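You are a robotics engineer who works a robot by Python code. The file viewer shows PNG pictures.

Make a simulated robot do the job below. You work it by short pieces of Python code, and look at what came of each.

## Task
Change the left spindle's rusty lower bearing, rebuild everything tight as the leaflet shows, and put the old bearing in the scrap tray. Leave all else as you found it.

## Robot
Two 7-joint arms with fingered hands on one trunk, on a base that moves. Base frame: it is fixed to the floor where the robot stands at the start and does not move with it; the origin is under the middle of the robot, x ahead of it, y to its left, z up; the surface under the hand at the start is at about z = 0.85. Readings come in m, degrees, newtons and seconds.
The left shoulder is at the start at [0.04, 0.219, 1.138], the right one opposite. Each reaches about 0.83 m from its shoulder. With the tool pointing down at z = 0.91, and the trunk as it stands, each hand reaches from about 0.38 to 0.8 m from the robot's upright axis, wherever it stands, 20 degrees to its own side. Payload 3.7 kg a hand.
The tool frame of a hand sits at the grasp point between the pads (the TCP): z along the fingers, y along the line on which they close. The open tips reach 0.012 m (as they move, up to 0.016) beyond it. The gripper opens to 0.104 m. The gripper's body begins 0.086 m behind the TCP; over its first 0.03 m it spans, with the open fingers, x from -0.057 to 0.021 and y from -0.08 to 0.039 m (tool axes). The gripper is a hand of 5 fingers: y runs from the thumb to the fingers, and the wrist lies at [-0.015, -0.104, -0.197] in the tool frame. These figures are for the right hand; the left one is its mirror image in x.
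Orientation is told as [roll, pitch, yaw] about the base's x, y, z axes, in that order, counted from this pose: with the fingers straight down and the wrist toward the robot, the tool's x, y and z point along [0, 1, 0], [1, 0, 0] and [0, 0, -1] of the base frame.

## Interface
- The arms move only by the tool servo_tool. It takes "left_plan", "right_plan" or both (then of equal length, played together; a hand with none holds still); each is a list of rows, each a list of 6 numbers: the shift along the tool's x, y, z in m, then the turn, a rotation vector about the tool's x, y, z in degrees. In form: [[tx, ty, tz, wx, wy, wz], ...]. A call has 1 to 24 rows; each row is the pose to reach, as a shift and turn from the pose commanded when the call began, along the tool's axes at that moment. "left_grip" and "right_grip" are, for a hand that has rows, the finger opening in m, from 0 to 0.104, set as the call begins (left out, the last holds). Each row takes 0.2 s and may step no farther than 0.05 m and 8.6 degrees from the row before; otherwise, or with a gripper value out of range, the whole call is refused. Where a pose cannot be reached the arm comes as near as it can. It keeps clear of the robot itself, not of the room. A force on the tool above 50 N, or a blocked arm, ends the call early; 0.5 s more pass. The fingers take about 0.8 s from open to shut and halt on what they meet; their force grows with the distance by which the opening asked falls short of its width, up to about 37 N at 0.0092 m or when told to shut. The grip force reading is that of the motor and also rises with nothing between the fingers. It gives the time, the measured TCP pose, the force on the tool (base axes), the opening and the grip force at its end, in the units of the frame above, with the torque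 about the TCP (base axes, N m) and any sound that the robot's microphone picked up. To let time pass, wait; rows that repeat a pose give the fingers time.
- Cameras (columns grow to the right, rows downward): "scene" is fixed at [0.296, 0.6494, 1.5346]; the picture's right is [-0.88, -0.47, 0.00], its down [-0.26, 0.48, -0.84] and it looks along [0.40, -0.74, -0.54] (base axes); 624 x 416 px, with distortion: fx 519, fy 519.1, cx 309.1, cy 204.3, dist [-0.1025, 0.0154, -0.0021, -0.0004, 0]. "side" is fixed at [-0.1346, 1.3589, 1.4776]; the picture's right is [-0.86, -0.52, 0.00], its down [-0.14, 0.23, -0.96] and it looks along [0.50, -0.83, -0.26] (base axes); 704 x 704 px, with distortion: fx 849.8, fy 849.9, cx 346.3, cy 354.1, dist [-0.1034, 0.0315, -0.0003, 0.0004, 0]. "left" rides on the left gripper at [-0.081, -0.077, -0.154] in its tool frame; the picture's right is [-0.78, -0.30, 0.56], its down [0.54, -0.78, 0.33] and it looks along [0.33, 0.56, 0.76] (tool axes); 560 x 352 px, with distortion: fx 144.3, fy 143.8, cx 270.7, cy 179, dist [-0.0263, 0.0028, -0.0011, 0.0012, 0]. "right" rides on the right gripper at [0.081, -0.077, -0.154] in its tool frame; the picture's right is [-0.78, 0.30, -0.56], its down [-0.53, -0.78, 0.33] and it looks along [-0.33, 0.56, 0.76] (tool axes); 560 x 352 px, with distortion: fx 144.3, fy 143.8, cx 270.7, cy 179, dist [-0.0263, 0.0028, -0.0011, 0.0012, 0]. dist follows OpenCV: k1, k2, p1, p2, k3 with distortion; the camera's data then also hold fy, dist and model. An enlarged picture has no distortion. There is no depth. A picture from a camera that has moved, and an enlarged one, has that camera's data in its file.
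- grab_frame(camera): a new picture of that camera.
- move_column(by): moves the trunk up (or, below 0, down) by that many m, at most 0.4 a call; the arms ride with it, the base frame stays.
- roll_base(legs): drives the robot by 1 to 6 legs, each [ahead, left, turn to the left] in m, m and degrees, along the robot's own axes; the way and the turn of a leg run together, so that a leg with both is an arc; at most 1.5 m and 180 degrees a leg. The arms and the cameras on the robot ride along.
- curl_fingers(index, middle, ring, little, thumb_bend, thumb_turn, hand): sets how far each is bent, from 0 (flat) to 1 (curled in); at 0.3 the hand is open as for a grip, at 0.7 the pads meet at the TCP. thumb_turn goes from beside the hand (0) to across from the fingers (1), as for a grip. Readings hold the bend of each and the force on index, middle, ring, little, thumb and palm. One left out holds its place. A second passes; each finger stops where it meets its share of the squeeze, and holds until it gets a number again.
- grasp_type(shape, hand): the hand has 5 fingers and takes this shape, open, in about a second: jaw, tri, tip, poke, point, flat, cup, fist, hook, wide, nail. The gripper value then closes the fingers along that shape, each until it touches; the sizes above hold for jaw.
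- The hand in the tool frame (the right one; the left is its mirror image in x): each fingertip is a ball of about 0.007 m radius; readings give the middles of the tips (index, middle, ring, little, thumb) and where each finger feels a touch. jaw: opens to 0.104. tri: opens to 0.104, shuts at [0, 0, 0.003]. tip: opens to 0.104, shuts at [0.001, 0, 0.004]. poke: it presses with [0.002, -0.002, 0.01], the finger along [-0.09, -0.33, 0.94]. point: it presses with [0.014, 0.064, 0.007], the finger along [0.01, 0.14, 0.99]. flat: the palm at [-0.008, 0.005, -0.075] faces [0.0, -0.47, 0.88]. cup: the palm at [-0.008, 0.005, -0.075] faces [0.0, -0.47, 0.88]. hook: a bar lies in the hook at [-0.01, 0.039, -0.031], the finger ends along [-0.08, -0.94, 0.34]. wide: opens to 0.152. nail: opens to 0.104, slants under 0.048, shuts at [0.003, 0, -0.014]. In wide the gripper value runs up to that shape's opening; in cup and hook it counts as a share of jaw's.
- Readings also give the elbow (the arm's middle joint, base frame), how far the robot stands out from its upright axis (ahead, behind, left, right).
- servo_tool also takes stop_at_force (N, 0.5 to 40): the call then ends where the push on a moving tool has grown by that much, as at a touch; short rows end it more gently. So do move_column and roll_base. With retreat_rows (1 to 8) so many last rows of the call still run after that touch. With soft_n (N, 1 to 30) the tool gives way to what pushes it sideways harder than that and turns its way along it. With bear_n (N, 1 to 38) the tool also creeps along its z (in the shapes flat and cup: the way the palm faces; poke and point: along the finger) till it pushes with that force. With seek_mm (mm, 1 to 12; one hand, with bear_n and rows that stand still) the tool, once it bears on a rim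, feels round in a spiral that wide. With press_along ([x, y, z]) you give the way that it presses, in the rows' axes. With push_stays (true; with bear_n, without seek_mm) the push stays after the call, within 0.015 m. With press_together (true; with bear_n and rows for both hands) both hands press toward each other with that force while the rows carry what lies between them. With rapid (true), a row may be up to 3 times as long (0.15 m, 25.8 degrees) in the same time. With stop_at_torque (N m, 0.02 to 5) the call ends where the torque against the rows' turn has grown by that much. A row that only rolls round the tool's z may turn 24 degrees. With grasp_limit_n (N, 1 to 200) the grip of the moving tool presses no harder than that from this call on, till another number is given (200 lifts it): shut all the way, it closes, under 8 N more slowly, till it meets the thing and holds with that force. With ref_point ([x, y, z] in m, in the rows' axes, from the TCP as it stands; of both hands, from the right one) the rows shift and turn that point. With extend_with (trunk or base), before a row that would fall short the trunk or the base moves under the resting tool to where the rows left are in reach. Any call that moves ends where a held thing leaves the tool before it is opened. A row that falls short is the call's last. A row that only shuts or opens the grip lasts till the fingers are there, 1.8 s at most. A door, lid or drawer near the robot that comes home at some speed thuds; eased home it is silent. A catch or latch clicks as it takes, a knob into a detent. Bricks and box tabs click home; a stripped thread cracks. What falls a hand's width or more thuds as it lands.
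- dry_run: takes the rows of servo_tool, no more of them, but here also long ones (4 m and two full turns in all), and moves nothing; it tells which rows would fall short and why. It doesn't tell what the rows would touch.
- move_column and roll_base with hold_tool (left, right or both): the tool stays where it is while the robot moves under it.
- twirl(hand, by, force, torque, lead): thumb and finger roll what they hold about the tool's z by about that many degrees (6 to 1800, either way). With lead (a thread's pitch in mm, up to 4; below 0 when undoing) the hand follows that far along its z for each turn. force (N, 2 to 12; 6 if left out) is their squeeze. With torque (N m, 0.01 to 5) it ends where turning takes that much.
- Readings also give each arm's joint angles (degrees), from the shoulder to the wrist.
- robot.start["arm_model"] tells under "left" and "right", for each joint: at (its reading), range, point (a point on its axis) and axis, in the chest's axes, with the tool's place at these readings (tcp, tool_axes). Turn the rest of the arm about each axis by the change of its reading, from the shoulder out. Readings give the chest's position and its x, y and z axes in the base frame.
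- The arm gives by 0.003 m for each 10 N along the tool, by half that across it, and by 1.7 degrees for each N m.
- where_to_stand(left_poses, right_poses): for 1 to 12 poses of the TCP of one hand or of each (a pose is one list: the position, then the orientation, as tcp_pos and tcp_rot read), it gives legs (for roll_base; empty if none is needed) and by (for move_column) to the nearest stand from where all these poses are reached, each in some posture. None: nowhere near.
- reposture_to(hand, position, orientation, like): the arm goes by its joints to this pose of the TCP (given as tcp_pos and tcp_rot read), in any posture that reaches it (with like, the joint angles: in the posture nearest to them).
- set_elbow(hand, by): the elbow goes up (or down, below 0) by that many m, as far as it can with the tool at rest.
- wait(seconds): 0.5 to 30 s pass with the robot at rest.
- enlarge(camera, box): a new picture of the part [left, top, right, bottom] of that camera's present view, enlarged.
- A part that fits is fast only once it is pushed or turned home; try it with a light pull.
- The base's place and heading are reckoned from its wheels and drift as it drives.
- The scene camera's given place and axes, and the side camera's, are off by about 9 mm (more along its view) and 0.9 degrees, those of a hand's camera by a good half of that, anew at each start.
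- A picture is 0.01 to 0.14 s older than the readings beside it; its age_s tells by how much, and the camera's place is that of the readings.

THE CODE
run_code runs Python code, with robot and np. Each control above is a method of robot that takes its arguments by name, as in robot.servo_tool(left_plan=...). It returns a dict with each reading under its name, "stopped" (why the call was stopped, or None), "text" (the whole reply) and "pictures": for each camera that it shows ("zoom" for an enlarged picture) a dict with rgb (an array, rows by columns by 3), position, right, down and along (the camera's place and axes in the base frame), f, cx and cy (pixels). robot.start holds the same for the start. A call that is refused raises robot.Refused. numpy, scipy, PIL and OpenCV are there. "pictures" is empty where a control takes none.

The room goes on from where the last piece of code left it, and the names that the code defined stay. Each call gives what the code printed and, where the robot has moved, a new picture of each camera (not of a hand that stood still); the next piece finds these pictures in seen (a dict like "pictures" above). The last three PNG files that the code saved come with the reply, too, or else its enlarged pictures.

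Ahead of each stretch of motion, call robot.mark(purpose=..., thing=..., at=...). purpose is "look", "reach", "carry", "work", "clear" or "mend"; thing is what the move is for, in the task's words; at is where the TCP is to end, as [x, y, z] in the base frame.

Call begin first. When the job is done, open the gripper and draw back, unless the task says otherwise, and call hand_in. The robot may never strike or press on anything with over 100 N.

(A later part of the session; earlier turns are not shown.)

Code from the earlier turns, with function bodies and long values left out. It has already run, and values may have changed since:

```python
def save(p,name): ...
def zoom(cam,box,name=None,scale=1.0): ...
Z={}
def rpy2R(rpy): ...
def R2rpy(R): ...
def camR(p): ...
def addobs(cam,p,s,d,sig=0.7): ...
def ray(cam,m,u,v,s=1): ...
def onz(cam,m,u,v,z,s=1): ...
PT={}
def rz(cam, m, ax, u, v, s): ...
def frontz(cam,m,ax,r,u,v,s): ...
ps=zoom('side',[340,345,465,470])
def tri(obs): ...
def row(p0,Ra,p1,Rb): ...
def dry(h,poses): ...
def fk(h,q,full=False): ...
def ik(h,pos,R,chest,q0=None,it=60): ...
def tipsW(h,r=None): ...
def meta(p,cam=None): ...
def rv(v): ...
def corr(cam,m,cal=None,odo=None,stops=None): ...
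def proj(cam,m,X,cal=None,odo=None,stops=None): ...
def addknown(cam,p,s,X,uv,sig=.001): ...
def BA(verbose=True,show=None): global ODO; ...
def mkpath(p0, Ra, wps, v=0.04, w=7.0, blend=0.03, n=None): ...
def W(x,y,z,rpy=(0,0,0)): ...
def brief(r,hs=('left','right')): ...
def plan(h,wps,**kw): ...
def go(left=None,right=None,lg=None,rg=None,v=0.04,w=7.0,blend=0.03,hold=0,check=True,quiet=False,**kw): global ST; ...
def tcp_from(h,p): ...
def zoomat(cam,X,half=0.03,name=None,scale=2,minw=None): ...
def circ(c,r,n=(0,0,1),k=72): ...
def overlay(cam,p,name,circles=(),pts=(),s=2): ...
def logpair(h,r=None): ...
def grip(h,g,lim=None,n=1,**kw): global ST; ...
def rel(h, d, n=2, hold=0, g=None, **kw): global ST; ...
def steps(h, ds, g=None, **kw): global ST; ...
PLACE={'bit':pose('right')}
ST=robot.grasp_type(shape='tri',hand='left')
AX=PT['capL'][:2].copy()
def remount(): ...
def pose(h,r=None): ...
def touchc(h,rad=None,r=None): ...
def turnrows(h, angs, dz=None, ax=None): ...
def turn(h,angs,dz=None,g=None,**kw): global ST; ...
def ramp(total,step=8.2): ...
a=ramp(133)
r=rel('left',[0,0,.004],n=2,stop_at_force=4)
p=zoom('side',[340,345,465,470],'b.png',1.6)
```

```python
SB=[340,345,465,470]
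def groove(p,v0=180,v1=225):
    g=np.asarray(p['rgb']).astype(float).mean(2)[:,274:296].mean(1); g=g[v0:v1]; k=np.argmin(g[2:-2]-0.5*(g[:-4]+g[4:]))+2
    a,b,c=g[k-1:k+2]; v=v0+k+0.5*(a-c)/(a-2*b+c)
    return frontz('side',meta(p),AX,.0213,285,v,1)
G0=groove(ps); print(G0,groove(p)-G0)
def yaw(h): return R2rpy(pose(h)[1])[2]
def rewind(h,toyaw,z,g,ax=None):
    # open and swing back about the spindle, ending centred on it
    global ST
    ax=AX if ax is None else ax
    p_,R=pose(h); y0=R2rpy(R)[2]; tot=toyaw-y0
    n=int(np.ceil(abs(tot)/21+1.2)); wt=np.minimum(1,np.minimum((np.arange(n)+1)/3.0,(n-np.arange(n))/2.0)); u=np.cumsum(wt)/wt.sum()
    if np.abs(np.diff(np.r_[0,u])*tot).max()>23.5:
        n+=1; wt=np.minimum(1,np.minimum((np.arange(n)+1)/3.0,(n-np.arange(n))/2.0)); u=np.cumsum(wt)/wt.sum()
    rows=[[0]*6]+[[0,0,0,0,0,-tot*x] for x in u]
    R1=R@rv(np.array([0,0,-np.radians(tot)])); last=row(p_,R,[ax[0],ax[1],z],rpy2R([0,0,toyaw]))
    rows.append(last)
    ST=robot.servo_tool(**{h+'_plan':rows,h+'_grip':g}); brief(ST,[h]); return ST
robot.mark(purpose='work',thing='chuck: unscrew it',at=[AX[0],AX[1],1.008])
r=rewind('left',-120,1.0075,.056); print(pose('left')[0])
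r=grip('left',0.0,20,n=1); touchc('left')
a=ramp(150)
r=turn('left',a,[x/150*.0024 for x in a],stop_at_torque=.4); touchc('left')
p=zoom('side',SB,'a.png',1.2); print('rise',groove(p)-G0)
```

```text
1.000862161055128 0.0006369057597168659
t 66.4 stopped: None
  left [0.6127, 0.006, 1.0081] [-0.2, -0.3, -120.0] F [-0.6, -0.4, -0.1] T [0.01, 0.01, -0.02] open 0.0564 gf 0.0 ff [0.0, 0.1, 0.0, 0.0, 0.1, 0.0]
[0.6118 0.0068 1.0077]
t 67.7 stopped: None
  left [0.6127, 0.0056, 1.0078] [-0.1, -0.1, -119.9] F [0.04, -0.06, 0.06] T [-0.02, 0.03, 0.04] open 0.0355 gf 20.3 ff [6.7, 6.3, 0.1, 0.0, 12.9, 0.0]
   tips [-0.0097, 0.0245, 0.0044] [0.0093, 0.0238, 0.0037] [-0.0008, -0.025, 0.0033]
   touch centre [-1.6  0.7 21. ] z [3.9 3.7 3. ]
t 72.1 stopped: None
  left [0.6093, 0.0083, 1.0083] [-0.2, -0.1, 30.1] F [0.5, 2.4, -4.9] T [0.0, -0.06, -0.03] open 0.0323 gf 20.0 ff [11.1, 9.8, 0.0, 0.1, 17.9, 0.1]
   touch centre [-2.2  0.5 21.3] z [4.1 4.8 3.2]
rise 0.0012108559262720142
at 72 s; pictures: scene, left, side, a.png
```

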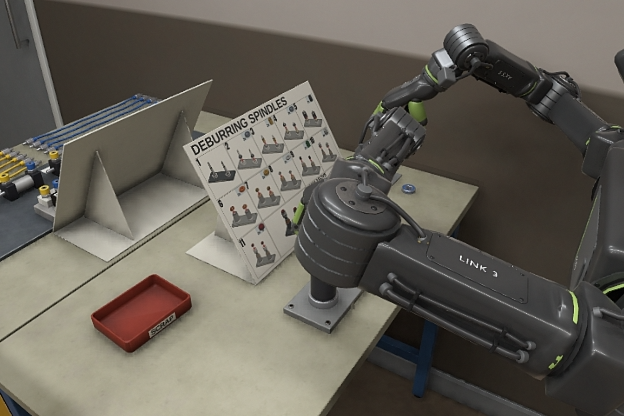

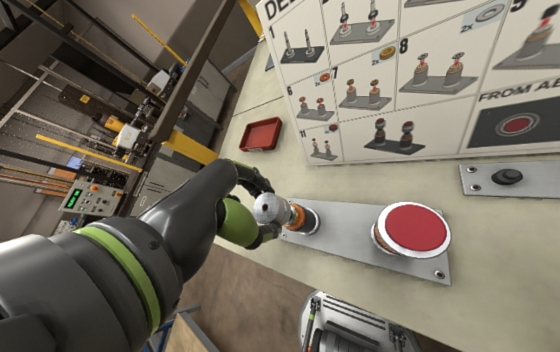

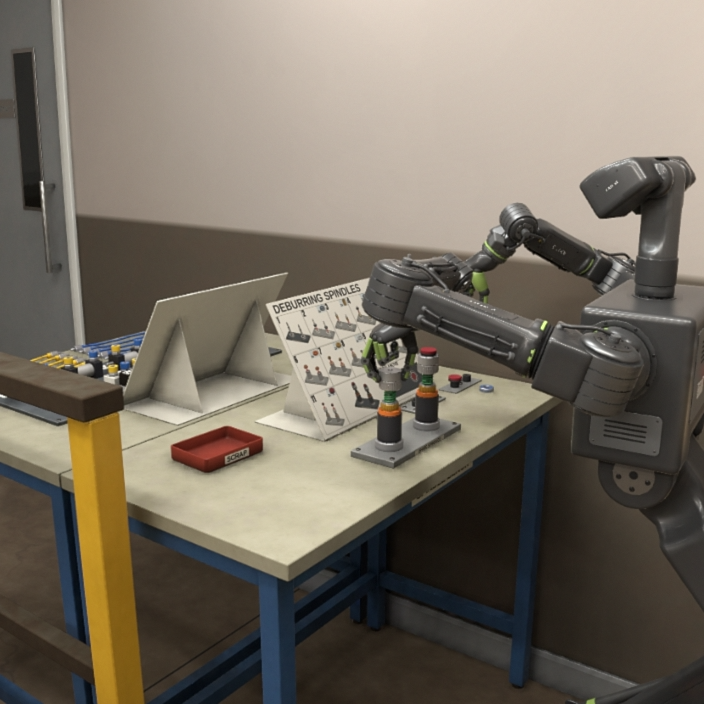

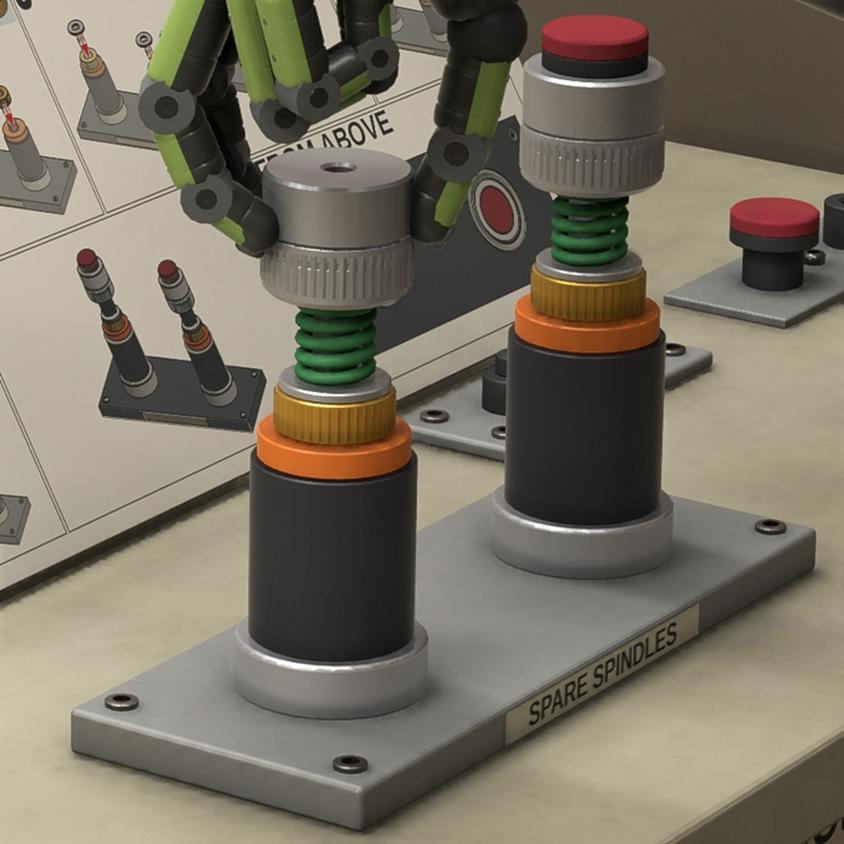

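```python
tot=295; rise=groove(p)-G0
for k in range(3):
    r=rewind('left',-120,1.007+rise,.056)
    r=grip('left',0.0,20,n=1); touchc('left')
    a=ramp(150)
    r=turn('left',a,[x/150*.0024 for x in a],stop_at_torque=.4); tot+=150
    p=zoom('side',SB,'a.png',1.2); nr=groove(p)-G0; print('turned',tot,'rise',nr)
    free=nr-rise>.0011; rise=nr
    if free or r['stopped']: break
```

```text
t 76.3 stopped: None
  left [0.611, 0.0046, 1.0112] [0.0, -0.2, -120.5] F [0.0, 0.5, 0.1] T [0.01, -0.02, -0.01] open 0.0563 gf 0.0 ff [0.0, 0.0, 0.0, 0.1, 0.0, 0.0]
t 78.0 stopped: None
  left [0.6104, 0.0054, 1.0112] [-0.2, -0.2, -120.2] F [-0.15, -0.08, 0.08] T [0.01, 0.01, 0.04] open 0.0335 gf 20.2 ff [9.7, 8.7, 0.1, 0.0, 18.7, 0.1]
   tips [-0.0082, 0.0219, 0.0043] [0.0088, 0.0231, 0.0032] [-0.0008, -0.0267, 0.0023]
   touch centre [-1.6 -1.1 21.3] z [3.8 3.3 3.5]
t 82.3 stopped: None
  left [0.6118, 0.0067, 1.0114] [-0.3, -0.5, 29.6] F [-0.9, 4.8, -2.6] T [0.04, 0.0, -0.06] open 0.0309 gf 19.7 ff [10.3, 10.5, 0.0, 0.0, 16.9, 0.0]
turned 445 rise 0.0017796713983995183
t 86.3 stopped: None
  left [0.6105, 0.0058, 1.009] [-0.2, 0.0, -119.8] F [1.0, -0.6, 0.2] T [0.01, -0.02, -0.02] open 0.0567 gf 0.1 ff [0.0, 0.1, 0.0, 0.0, 0.1, 0.1]
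t 88.0 stopped: None
  left [0.6102, 0.0057, 1.0092] [-0.3, 0.0, -119.8] F [-0.31, -0.16, 0.09] T [0.0, 0.0, 0.0] open 0.0311 gf 19.8 ff [9.1, 8.1, 0.0, 0.0, 18.6, 0.0]
   tips [-0.0096, 0.0231, 0.0039] [0.0104, 0.0216, 0.0031] [-0.0006, -0.0271, 0.0028]
   touch centre [-2.5 -1.3 21.3] z [3.8 4.4 2.7]
t 92.3 stopped: None
  left [0.6117, 0.0069, 1.0111] [-0.4, -0.4, 29.8] F [-1.1, 6.4, -2.8] T [0.0, 0.06, -0.05] open 0.0299 gf 19.9 ff [11.6, 13.3, 0.0, 0.1, 18.2, 0.0]
turned 595 rise 0.00239297145697126
t 96.7 stopped: None
  left [0.6113, 0.0054, 1.0108] [-0.3, -0.4, -119.8] F [0.1, -0.2, 0.1] T [0.01, -0.01, 0.03] open 0.057 gf 0.1 ff [0.0, 0.0, 0.1, 0.0, 0.0, 0.0]
t 98.0 stopped: None
  left [0.6114, 0.005, 1.0107] [-0.2, -0.3, -119.7] F [-0.08, -0.64, -0.06] T [0.01, 0.05, 0.03] open 0.032 gf 14.6 ff [7.3, 7.4, 0.1, 0.0, 13.4, 0.1]
   tips [-0.0094, 0.0245, 0.0042] [0.0093, 0.0221, 0.004] [0.0005, -0.0268, 0.0035]
   touch centre [-3.6 -0.9 21.3] z [3.6 4.1 3.1]
t 102.5 stopped: None
  left [0.6107, 0.008, 1.0115] [-0.5, -0.7, 30.4] F [1.3, 3.9, -1.5] T [0.05, -0.02, -0.02] open 0.0314 gf 20.3 ff [10.7, 11.5, 0.0, 0.0, 16.7, 0.1]
turned 745 rise 0.0030999762687511367
at 103 s; pictures: scene, left, side, a.png
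```

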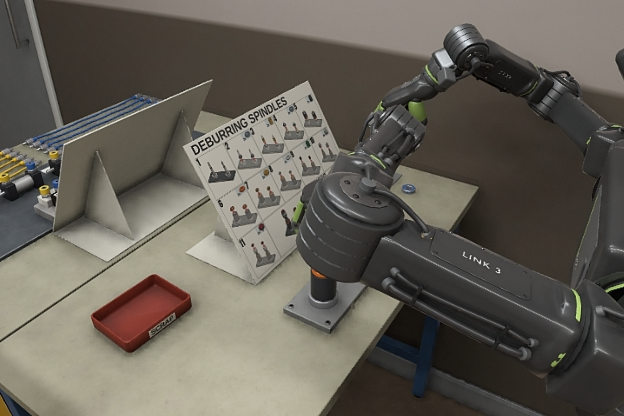

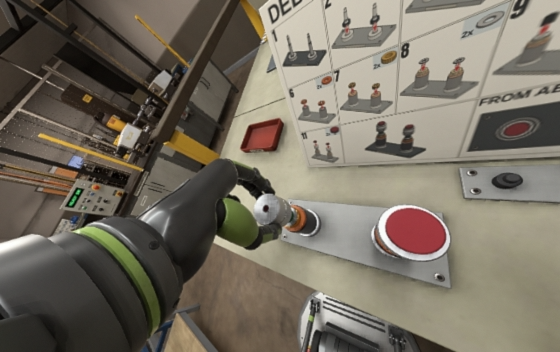

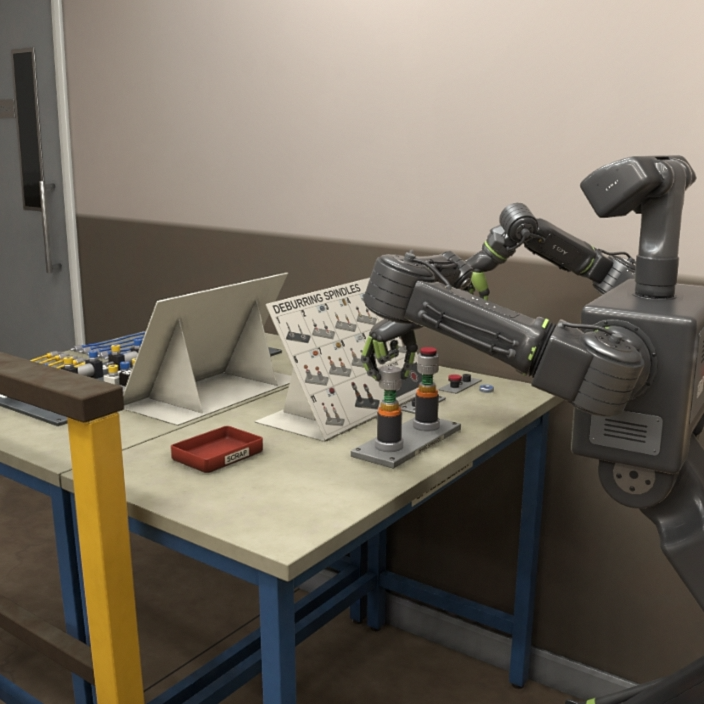

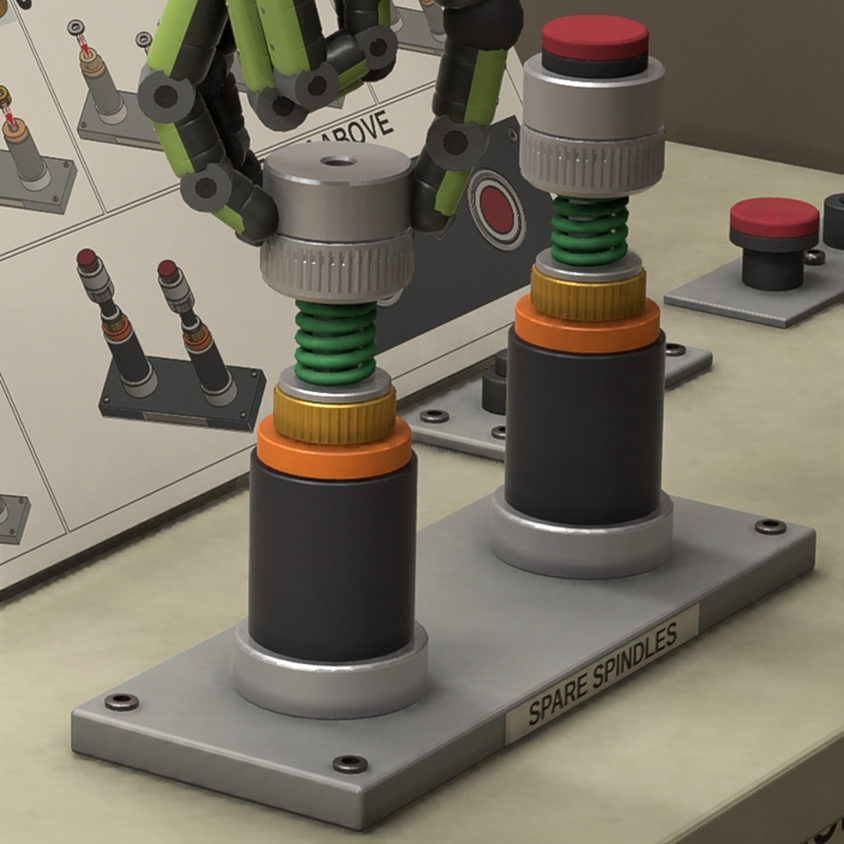

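```python
def stroke_off(z,lift=.0034,g=.056,y0=-120,ang=150,lim=20):
    rewind('left',y0,z,g)
    grip('left',0.0,lim,n=1); touchc('left')
    a=ramp(ang)
    return turn('left',a,[x/ang*lift for x in a],stop_at_torque=.4)
AX=AX+np.array([-.0005,.0002])
G0=groove(ps); rise=groove(p)-G0
for k in range(3):
    r=stroke_off(1.007+rise); tot+=150
    p=zoom('side',SB,'a.png',1.2); nr=groove(p,165,225)-G0; print('turned',tot,'rise',nr)
    free=abs(nr-rise-.000625)>.0004; rise=nr
    if free or r['stopped']: break
```

```text
t 106.4 stopped: None
  left [0.611, 0.0069, 1.0122] [0.0, -0.3, -120.2] F [0.0, -0.7, 0.1] T [0.0, -0.01, 0.0] open 0.0562 gf 0.1 ff [0.0, 0.0, 0.0, 0.2, 0.1, 0.0]
t 107.7 stopped: None
  left [0.6112, 0.0067, 1.012] [-0.1, -0.1, -120.1] F [-0.08, -0.25, -0.09] T [-0.02, 0.05, 0.01] open 0.0355 gf 20.4 ff [6.1, 6.0, 0.0, 0.0, 11.8, 0.0]
   tips [-0.0089, 0.0243, 0.0043] [0.009, 0.0234, 0.0042] [0.0002, -0.026, 0.0038]
   touch centre [-1.7 -0.4 21.2] z [4.5 3.3 3.8]
t 112.1 stopped: None
  left [0.6103, 0.0077, 1.0142] [-0.3, -0.2, 29.9] F [2.1, 2.6, -2.9] T [0.02, -0.04, -0.06] open 0.0312 gf 19.7 ff [11.1, 11.0, 0.1, 0.0, 17.9, 0.0]
turned 895 rise 0.003644750252085549
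t 116.3 stopped: None
  left [0.6092, 0.0047, 1.0117] [-0.2, 0.0, -120.2] F [0.4, 0.5, -0.2] T [0.01, 0.02, 0.01] open 0.0564 gf 0.1 ff [0.0, 0.0, 0.0, 0.0, 0.1, 0.0]
t 117.6 stopped: None
  left [0.6094, 0.0043, 1.0119] [-0.2, 0.1, -119.9] F [-0.07, -0.23, -0.1] T [0.01, -0.03, 0.01] open 0.034 gf 13.8 ff [4.2, 2.5, 0.1, 0.1, 6.4, 0.0]
   tips [-0.0091, 0.0232, 0.0039] [0.0084, 0.0216, 0.0032] [0.0005, -0.0283, 0.0028]
   touch centre [-1.7 -2.  21.6] z [4.7 4.1 2.3]
t 122.1 stopped: None
  left [0.6123, 0.0087, 1.013] [-0.3, 0.1, 29.9] F [-4.7, -2.8, -7.5] T [-0.03, 0.01, -0.03] open 0.0296 gf 19.7 ff [9.5, 7.5, 0.0, 0.1, 20.8, 0.0]
turned 1045 rise 0.0042364847861235955
t 126.6 stopped: None
  left [0.6126, 0.006, 1.0147] [-0.2, 0.0, -120.0] F [0.0, 0.4, 0.4] T [0.01, 0.0, 0.01] open 0.0561 gf 0.1 ff [0.0, 0.1, 0.0, 0.0, 0.0, 0.0]
t 128.3 stopped: None
  left [0.6123, 0.0056, 1.0147] [-0.2, 0.1, -120.0] F [-0.45, -0.59, 0.2] T [0.02, 0.04, 0.01] open 0.0338 gf 15.8 ff [8.1, 7.4, 0.0, 0.1, 13.3, 0.0]
   tips [-0.0084, 0.0251, 0.0044] [0.0091, 0.0229, 0.004] [-0.0002, -0.0241, 0.0038]
   touch centre [-2.4  0.5 20.7] z [4.2 3.6 2.7]
t 132.8 stopped: None
  left [0.6088, 0.0102, 1.016] [-0.3, 0.3, 29.9] F [1.5, -2.9, -3.4] T [0.03, -0.03, -0.04] open 0.0307 gf 19.6 ff [11.9, 7.9, 0.0, 0.0, 19.0, 0.0]
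turned 1195 rise 0.004938702727686595
at 133 s; pictures: scene, left, side, a.png
```

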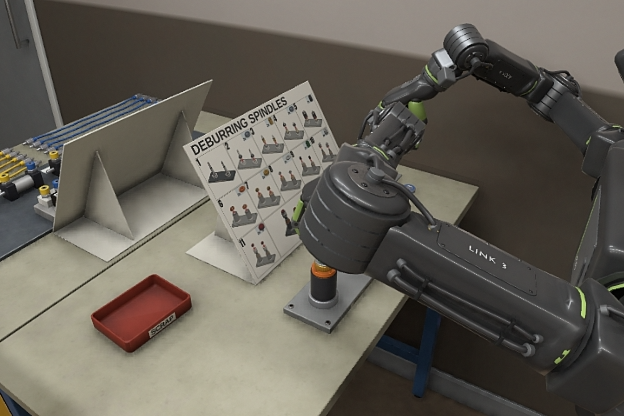

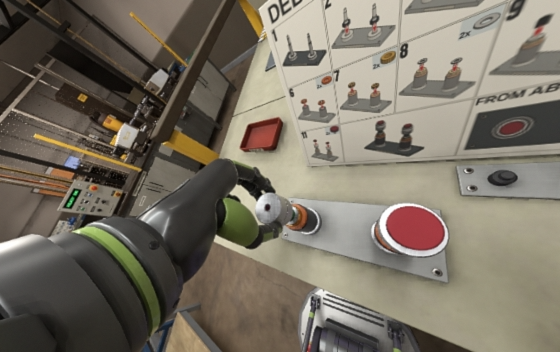

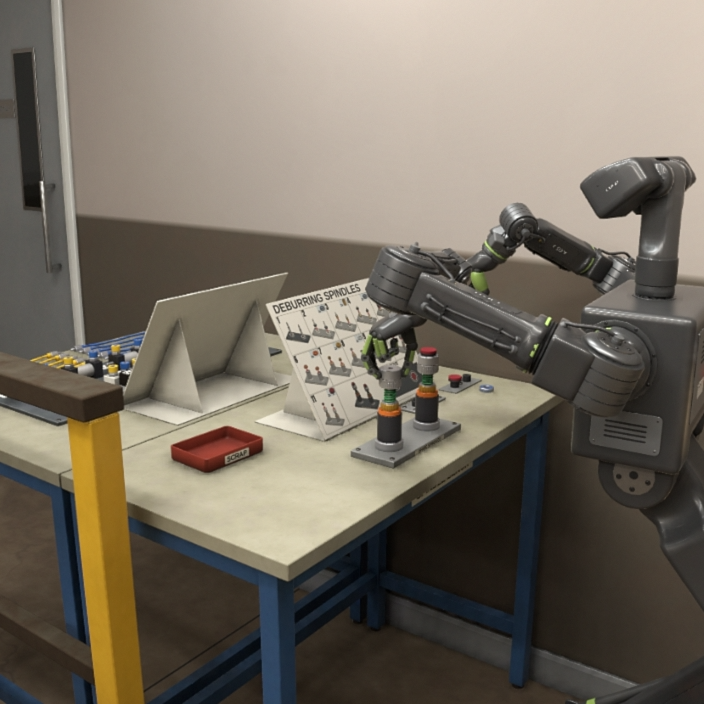

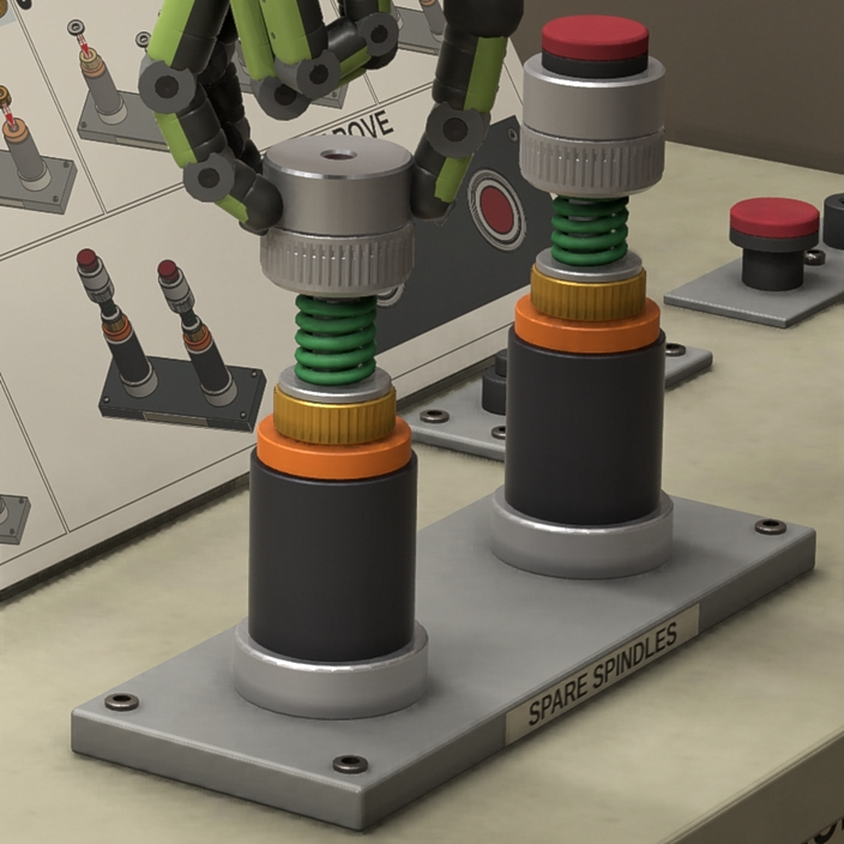

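```python
print(ST['left_joint angles'],ST['left_elbow'])
for k in range(3):
    r=stroke_off(1.006+rise); tot+=150
    p=zoom('side',SB,'a.png',1.2); nr=groove(p,160,215)-G0; print('turned',tot,'rise',nr,r['left_joint angles'])
    free=abs(nr-rise-.000625)>.0004; rise=nr
    if free or r['stopped']: break
```

```text
[111.1, 10.8, -99.7, 96.9, 76.1, -96.8, 113.2] [0.4512, 0.258, 1.2485]
t 137.2 stopped: None
  left [0.6103, 0.006, 1.0116] [0.0, 0.1, -119.9] F [-0.3, -0.1, -0.3] T [0.01, 0.01, 0.0] open 0.0569 gf 0.0 ff [0.0, 0.1, 0.1, 0.0, 0.1, 0.0]
t 138.9 stopped: None
  left [0.6102, 0.0055, 1.0113] [0.0, 0.2, -119.8] F [-0.43, -0.63, 0.17] T [0.02, -0.01, 0.07] open 0.0332 gf 20.1 ff [9.7, 10.1, 0.1, 0.0, 17.7, 0.1]
   tips [-0.0094, 0.0241, 0.0041] [0.0096, 0.0239, 0.0035] [-0.0005, -0.0261, 0.0033]
   touch centre [-0.  -0.6 21.2] z [4.  4.  3.1]
t 143.4 stopped: None
  left [0.6117, 0.0074, 1.0146] [-0.3, 0.1, 30.2] F [0.1, -3.4, -4.6] T [0.02, 0.01, -0.03] open 0.0309 gf 19.8 ff [10.3, 8.9, 0.0, 0.0, 18.6, 0.0]
turned 1345 rise 0.005563538596373707 [112.2, 10.1, -101.5, 96.2, 77.1, -95.2, 113.5]
t 147.7 stopped: None
  left [0.6087, 0.0071, 1.0131] [-0.3, 0.0, -120.4] F [0.2, -1.0, -0.2] T [-0.01, 0.04, 0.03] open 0.0564 gf 0.2 ff [0.0, 0.0, 0.0, 0.1, 0.0, 0.1]
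t 149.0 stopped: None
  left [0.6106, 0.0074, 1.0124] [-0.3, -0.2, -120.3] F [-0.02, -0.21, 0.1] T [-0.02, 0.05, 0.01] open 0.034 gf 19.7 ff [7.8, 7.0, 0.0, 0.0, 14.8, 0.0]
   tips [-0.0094, 0.0245, 0.0039] [0.0086, 0.0248, 0.0035] [-0.0008, -0.0266, 0.0026]
   touch centre [ 0.5 -0.4 21.2] z [3.9 4.1 3.1]
t 153.5 stopped: None
  left [0.6101, 0.0067, 1.0147] [-0.5, -0.5, 29.9] F [-0.2, 1.1, -3.8] T [0.01, 0.01, 0.01] open 0.0306 gf 19.8 ff [11.3, 10.0, 0.0, 0.0, 18.8, 0.0]
turned 1495 rise 0.007338458567977879 [113.5, 9.8, -102.6, 96.7, 77.7, -94.2, 114.2]
at 154 s; pictures: scene, side, a.png
```

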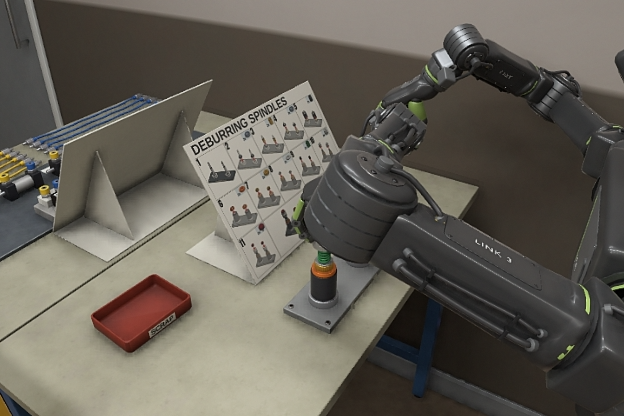

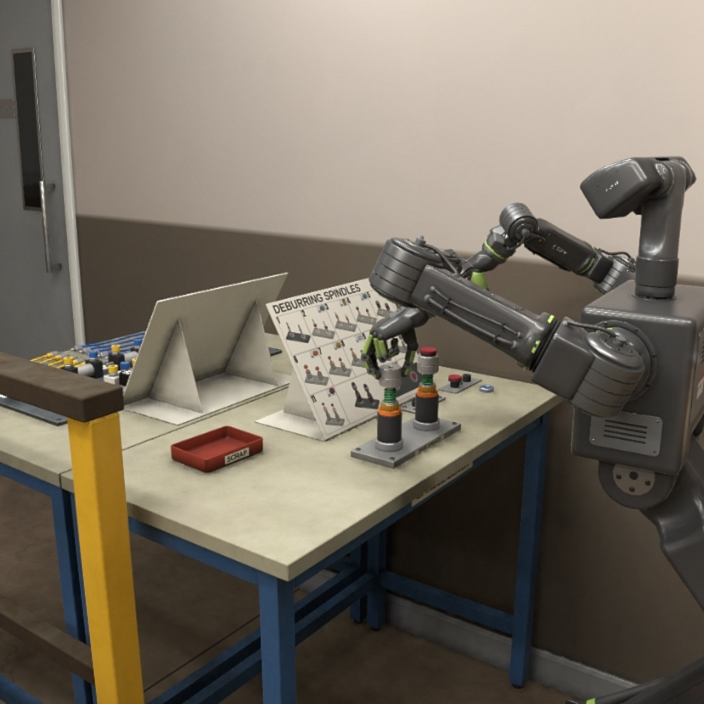

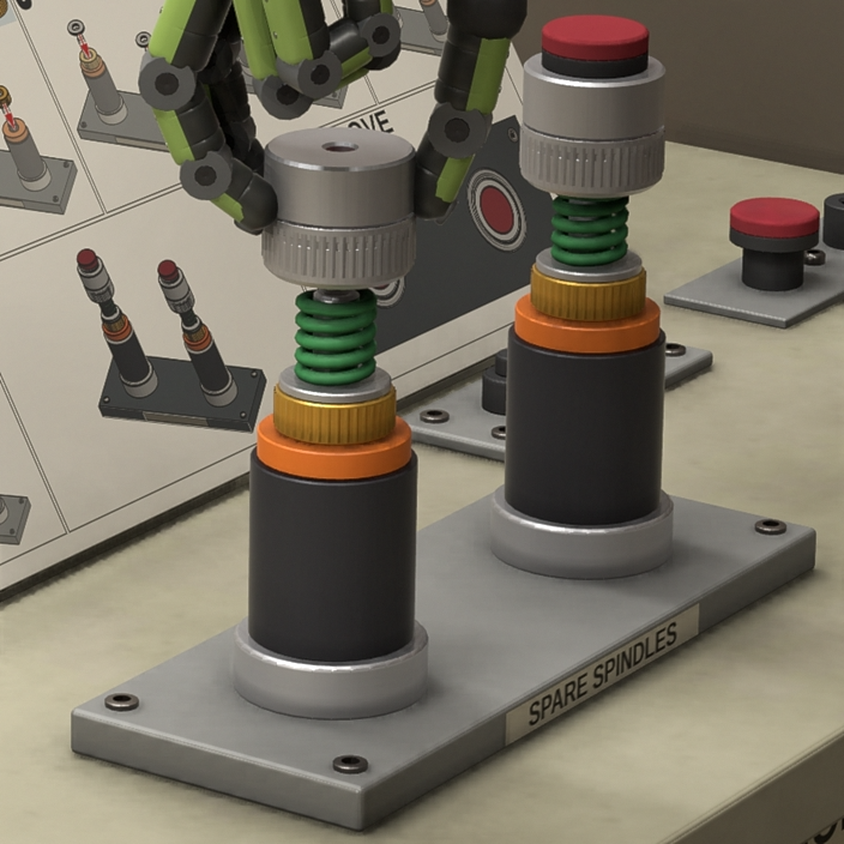

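```python
ZT=0.851
SPOT=dict(chuck=(.58,.325),housing=(.575,.235),spacer=(.585,.135),upper=(.69,.11),orange=(.69,.185),nut=(.69,.26),spring=(.69,.335))
robot.mark(purpose='carry',thing='chuck to the bench',at=[*SPOT['chuck'],.875])
p0,_=pose('left'); print(p0)
r=rel('left',[0,0,.012],n=3,stop_at_force=5)
if not r['stopped']:
    x,y=SPOT['chuck']
    r=go(left=[W(p0[0],p0[1],1.065,(0,0,30)),W(x,y-.03,1.0,(0,0,0)),W(x,y,.95,(0,0,-5)),W(x,y,.886,(0,0,-5))],v=.04); touchc('left')
    Z['r']=zoomat('right',[*AX,.975],.04,'a.png'); Z['s']=zoomat('side',[[x,y,.87]],.06,'b.png',1.2); Z['l']=zoomat('left',[x,y,.88],.04,'c.png')
```

```text
[0.6104 0.0071 1.0151]
t 154.5 stopped: None
  left [0.6098, 0.0061, 1.0281] [-0.6, -0.2, 29.6] F [0.9, -0.4, -3.6] T [0.0, 0.01, 0.02] open 0.0304 gf 19.8 ff [11.0, 10.2, 0.1, 0.0, 18.7, 0.0]
t 158.1 stopped: None
  left [0.5797, 0.3247, 0.8873] [0.0, 0.0, -4.9] F [0.3, 0.6, -3.6] T [0.03, 0.0, -0.03] open 0.0303 gf 20.0 ff [10.8, 10.2, 0.1, 0.0, 18.3, 0.0]
   touch centre [ 1.3 -0.6 21.4] z [4.2 4.3 2.6]
at 158 s; pictures: scene, left, side, a.png, b.png, c.png
```

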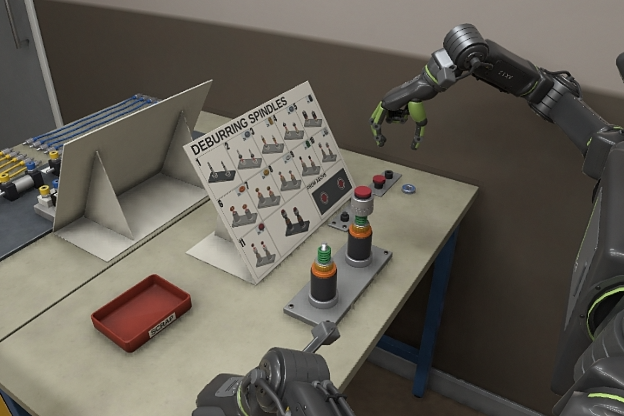

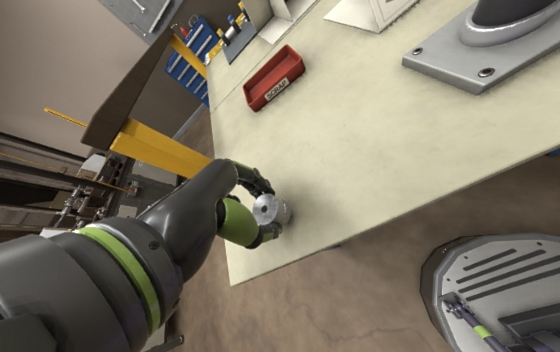

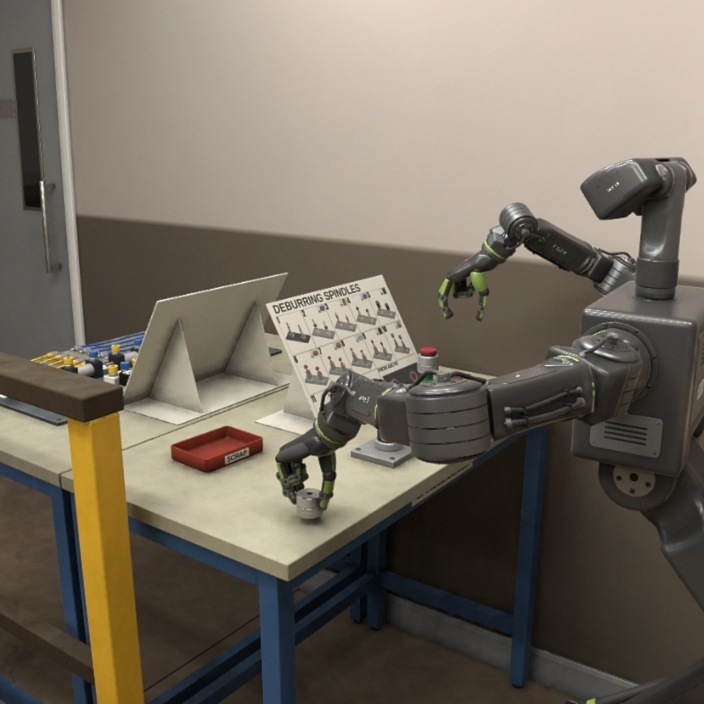

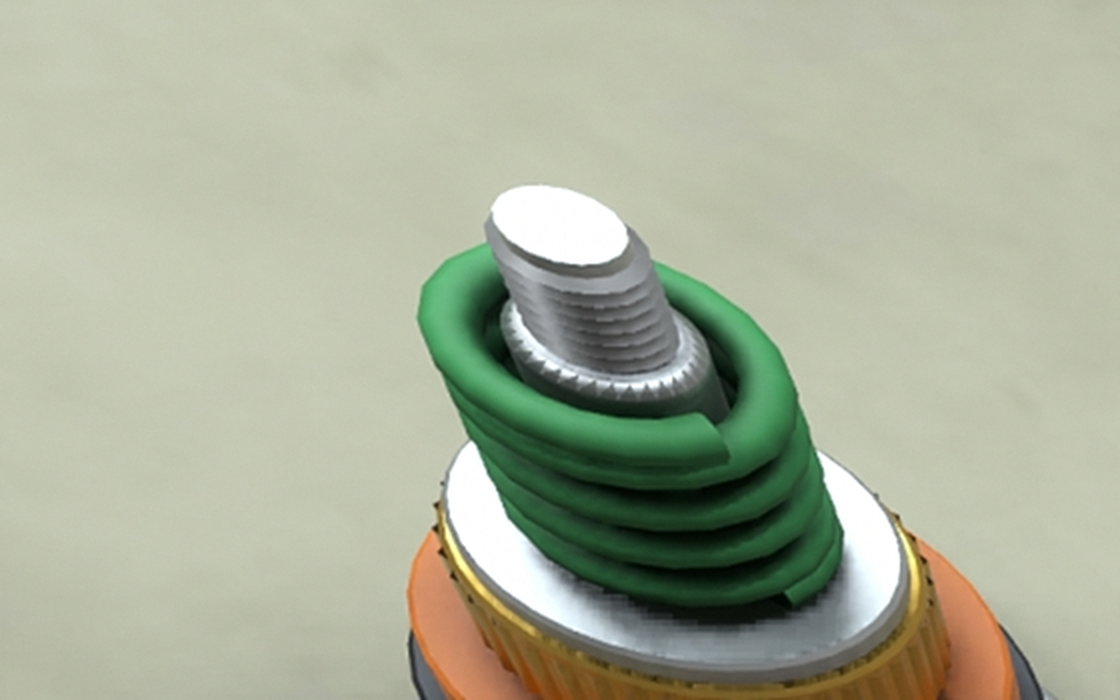

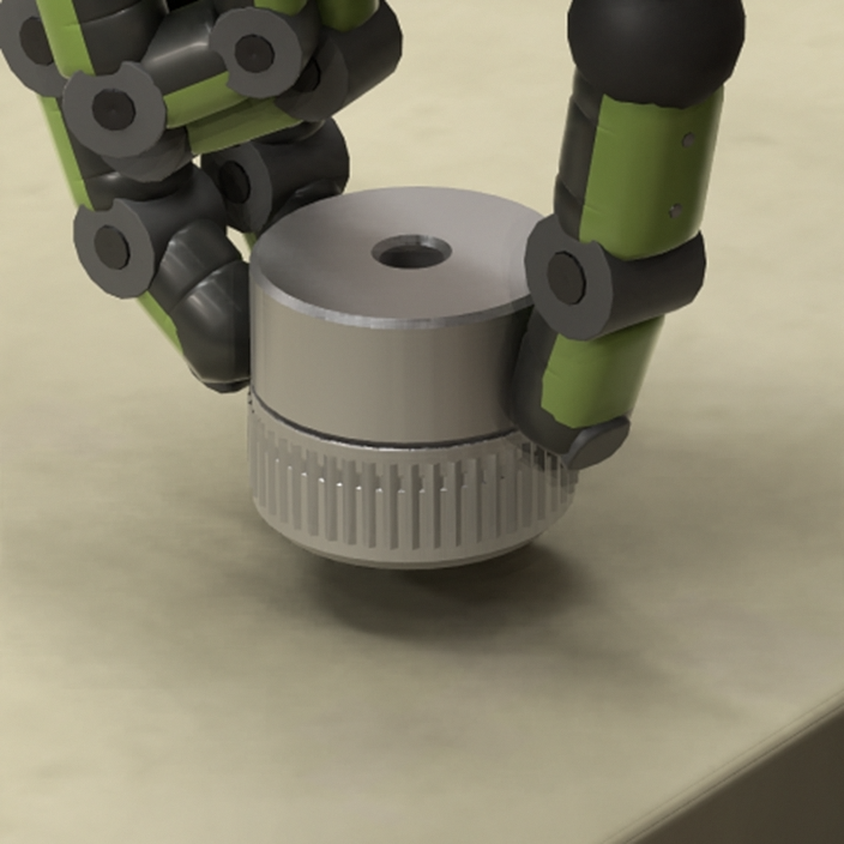

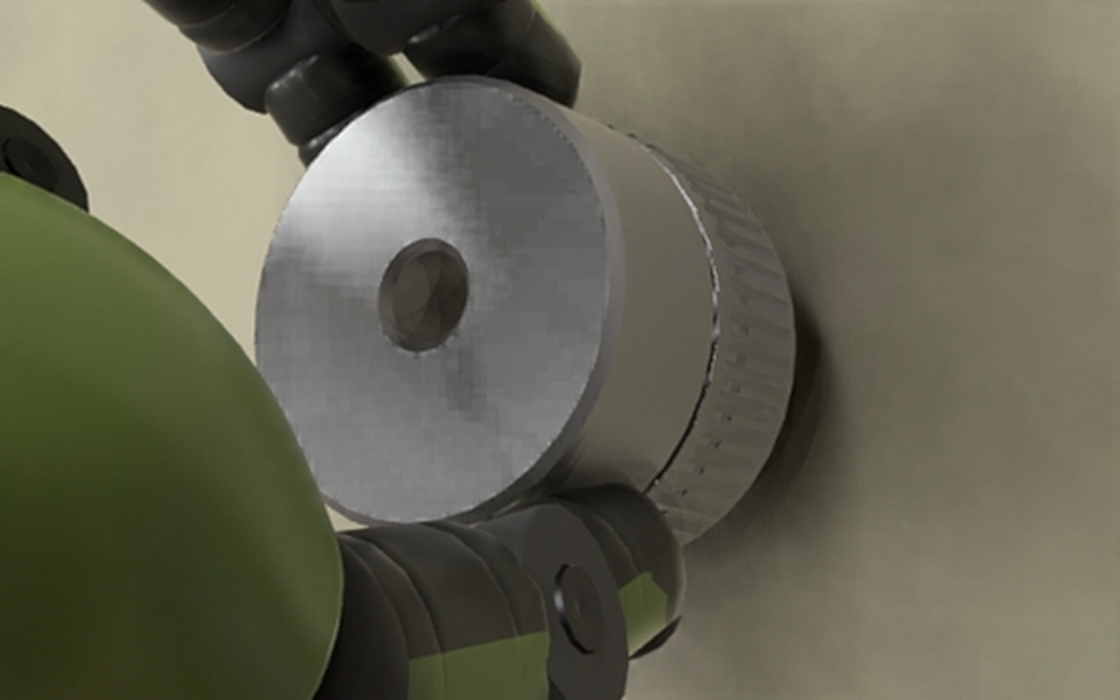

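```python
Z['rs']=Z['r']
r=rel('left',[0,0,-.018],n=4,stop_at_force=3.5)
PLACE['chuck']=pose('left'); print(PLACE['chuck'][0])
Z['sc']=zoomat('scene',[*AX,.975],.04,'a.png')
if r['stopped']:
    robot.mark(purpose='clear',thing='chuck',at=[.58,.325,.95])
    r=grip('left',.06)
Z['s']=zoomat('side',[[*SPOT['chuck'],.87]],.06,'b.png',1.2)
```

```text
t 159.5 stopped: stopped in row 4 (left hand): the force on the tool changed by as much as was asked; the commanded pose now lies on the row's line, as far along as the tool got
  left [0.5812, 0.3273, 0.8765] [0.0, 0.0, -4.9] F [0.2, -0.3, -2.6] T [0.03, 0.0, 0.02] open 0.0304 gf 20.0 ff [11.3, 10.7, 0.0, 0.1, 18.8, 0.0]
[0.5812 0.3267 0.8765]
t 161.0 stopped: None
  left [0.5808, 0.327, 0.8764] [0.0, 0.0, -4.9] F [0.07, -0.03, -0.65] T [0.01, -0.02, -0.01] open 0.0611 gf 0.1 ff [0.0, 0.0, 0.1, 0.0, 0.0, 0.2]
   tips [-0.0089, 0.0375, 0.0041] [0.0089, 0.0366, 0.0049] [-0.0003, -0.0381, 0.0027]
at 161 s; pictures: scene, left, side, a.png, b.png
```

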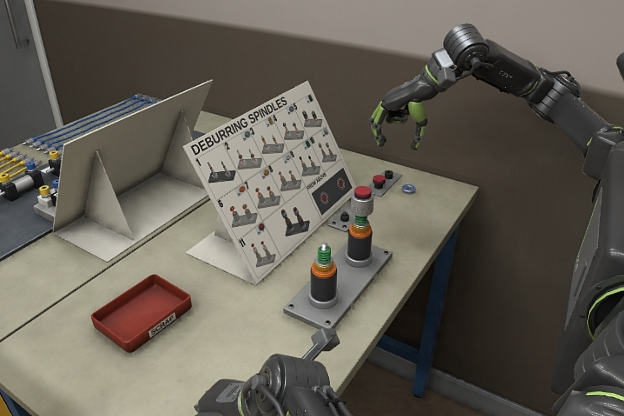

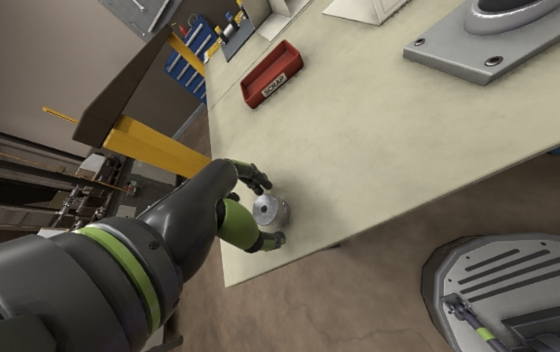

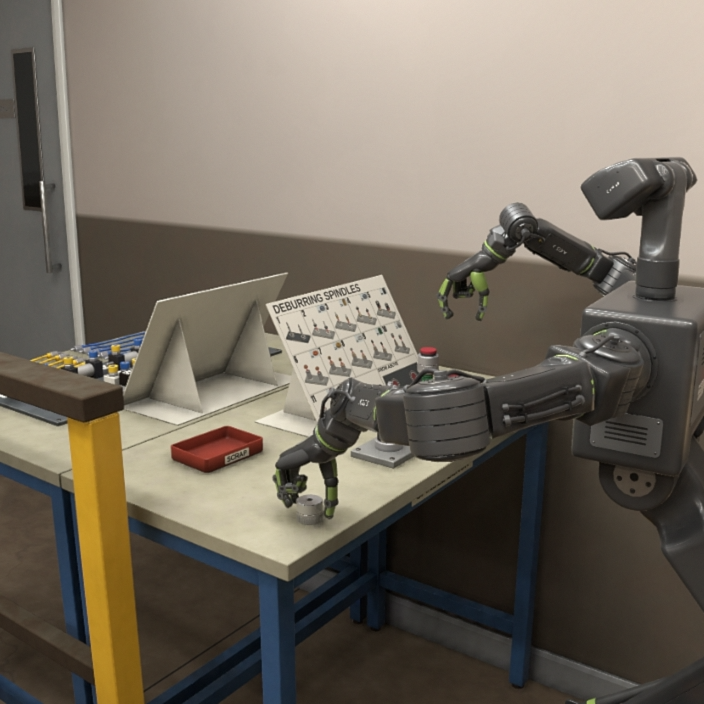

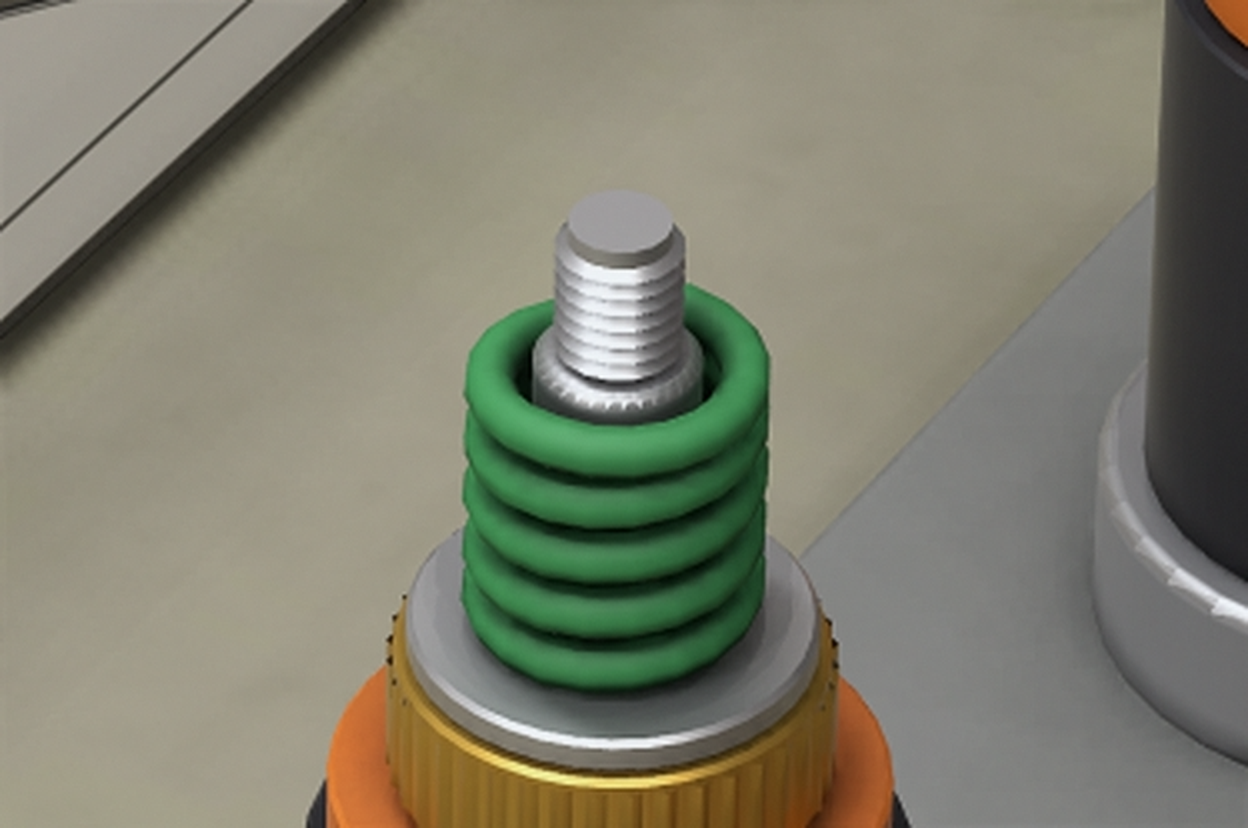

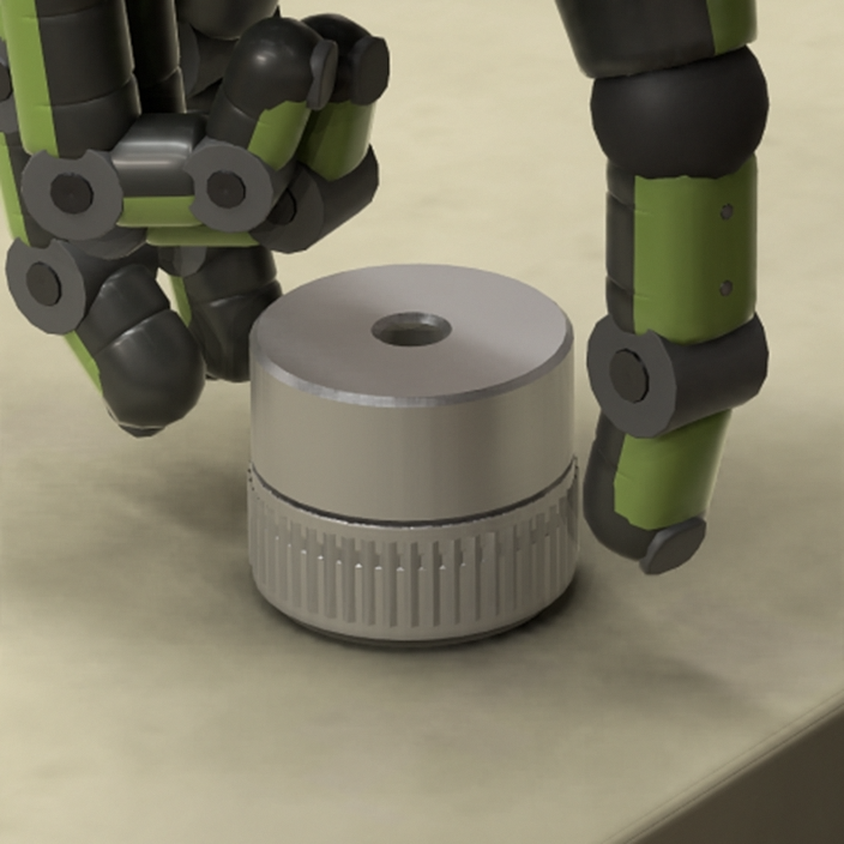

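```python
TOP=tri([('scene',meta(Z['sc']),620,221,2),('right',meta(Z['rs']),559,225,2)]); print('shaft top',TOP)
addobs('scene',Z['sc'],2,dict(top=(620,221)),1.0); addobs('right',Z['rs'],2,dict(top=(559,225)),1.0); PT['top']=TOP
m_=meta(Z['sc'])
print('spring top',frontz('scene',m_,TOP,.0095,620,428,2),'washer top',frontz('scene',m_,TOP,.0155,612,741,2),'washer bottom',frontz('scene',m_,TOP,.016,612,768,2),'shoulder',frontz('scene',m_,TOP,.0055,618,392,2))
print('D thread',rz('scene',m_,TOP,555,300,2)[0]+rz('scene',m_,TOP,685,300,2)[0],'D mid',rz('scene',m_,TOP,533,375,2)[0]+rz('scene',m_,TOP,703,375,2)[0])
def settle(h,pos,R,g=None,lim=None,n=2,hold=0,**kw):
    # last small correction, with the fingers closing on the way
    global ST
    p_,Ra=pose(h); rw=np.array(row(p_,Ra,pos,R)); print('   corr',np.round((np.array(pos)-p_)*1000,1),np.round(rw[3:],1))
    a={h+'_plan':[list(rw)]*(1+hold)}
    if g is not None: a[h+'_grip']=g
    if lim: a['grasp_limit_n']=lim
    ST=robot.servo_tool(**a,**kw); brief(ST,[h]); return ST
x,y=SPOT['chuck']
robot.mark(purpose='reach',thing='spring',at=[AX[0],AX[1],.977])
r=go(left=[W(x,y,.97,(0,0,-5)),W(AX[0],AX[1]+.03,1.05,(0,0,-28)),W(AX[0],AX[1],1.02,(0,0,-30)),W(AX[0],AX[1],.985,(0,0,-30))],lg=.05,blend=.04)
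logpair('left')
Z['l']=zoomat('left',[PT[n] for n in('FL','NL','top')],.025,'a.png')
print(pose('left')[0],{n:np.round((proj('left',meta(Z['l']),PT[n])[0]+.5)*2) for n in('FL','NL','top')})
```

```text
shaft top [0.6112 0.0066 0.9948]
spring top 0.9825086692416598 washer top 0.9571470444743505 washer bottom 0.9549185145334432 shoulder 0.9828391342209085
D thread 0.009850050813722738 D mid 0.012935649529249301
t 164.9 stopped: None
  left [0.6098, 0.0063, 0.9843] [0.2, 0.1, -30.3] F [0.6, 0.9, 0.5] T [0.02, -0.01, 0.02] open 0.0496 gf 0.2 ff [0.1, 0.0, 0.0, 0.0, 0.0, 0.1]
[0.609  0.0063 0.9846] {'FL': array([500., 327.]), 'NL': array([747., 593.]), 'top': array([394., 153.])}
at 165 s; pictures: scene, left, side, a.png
```

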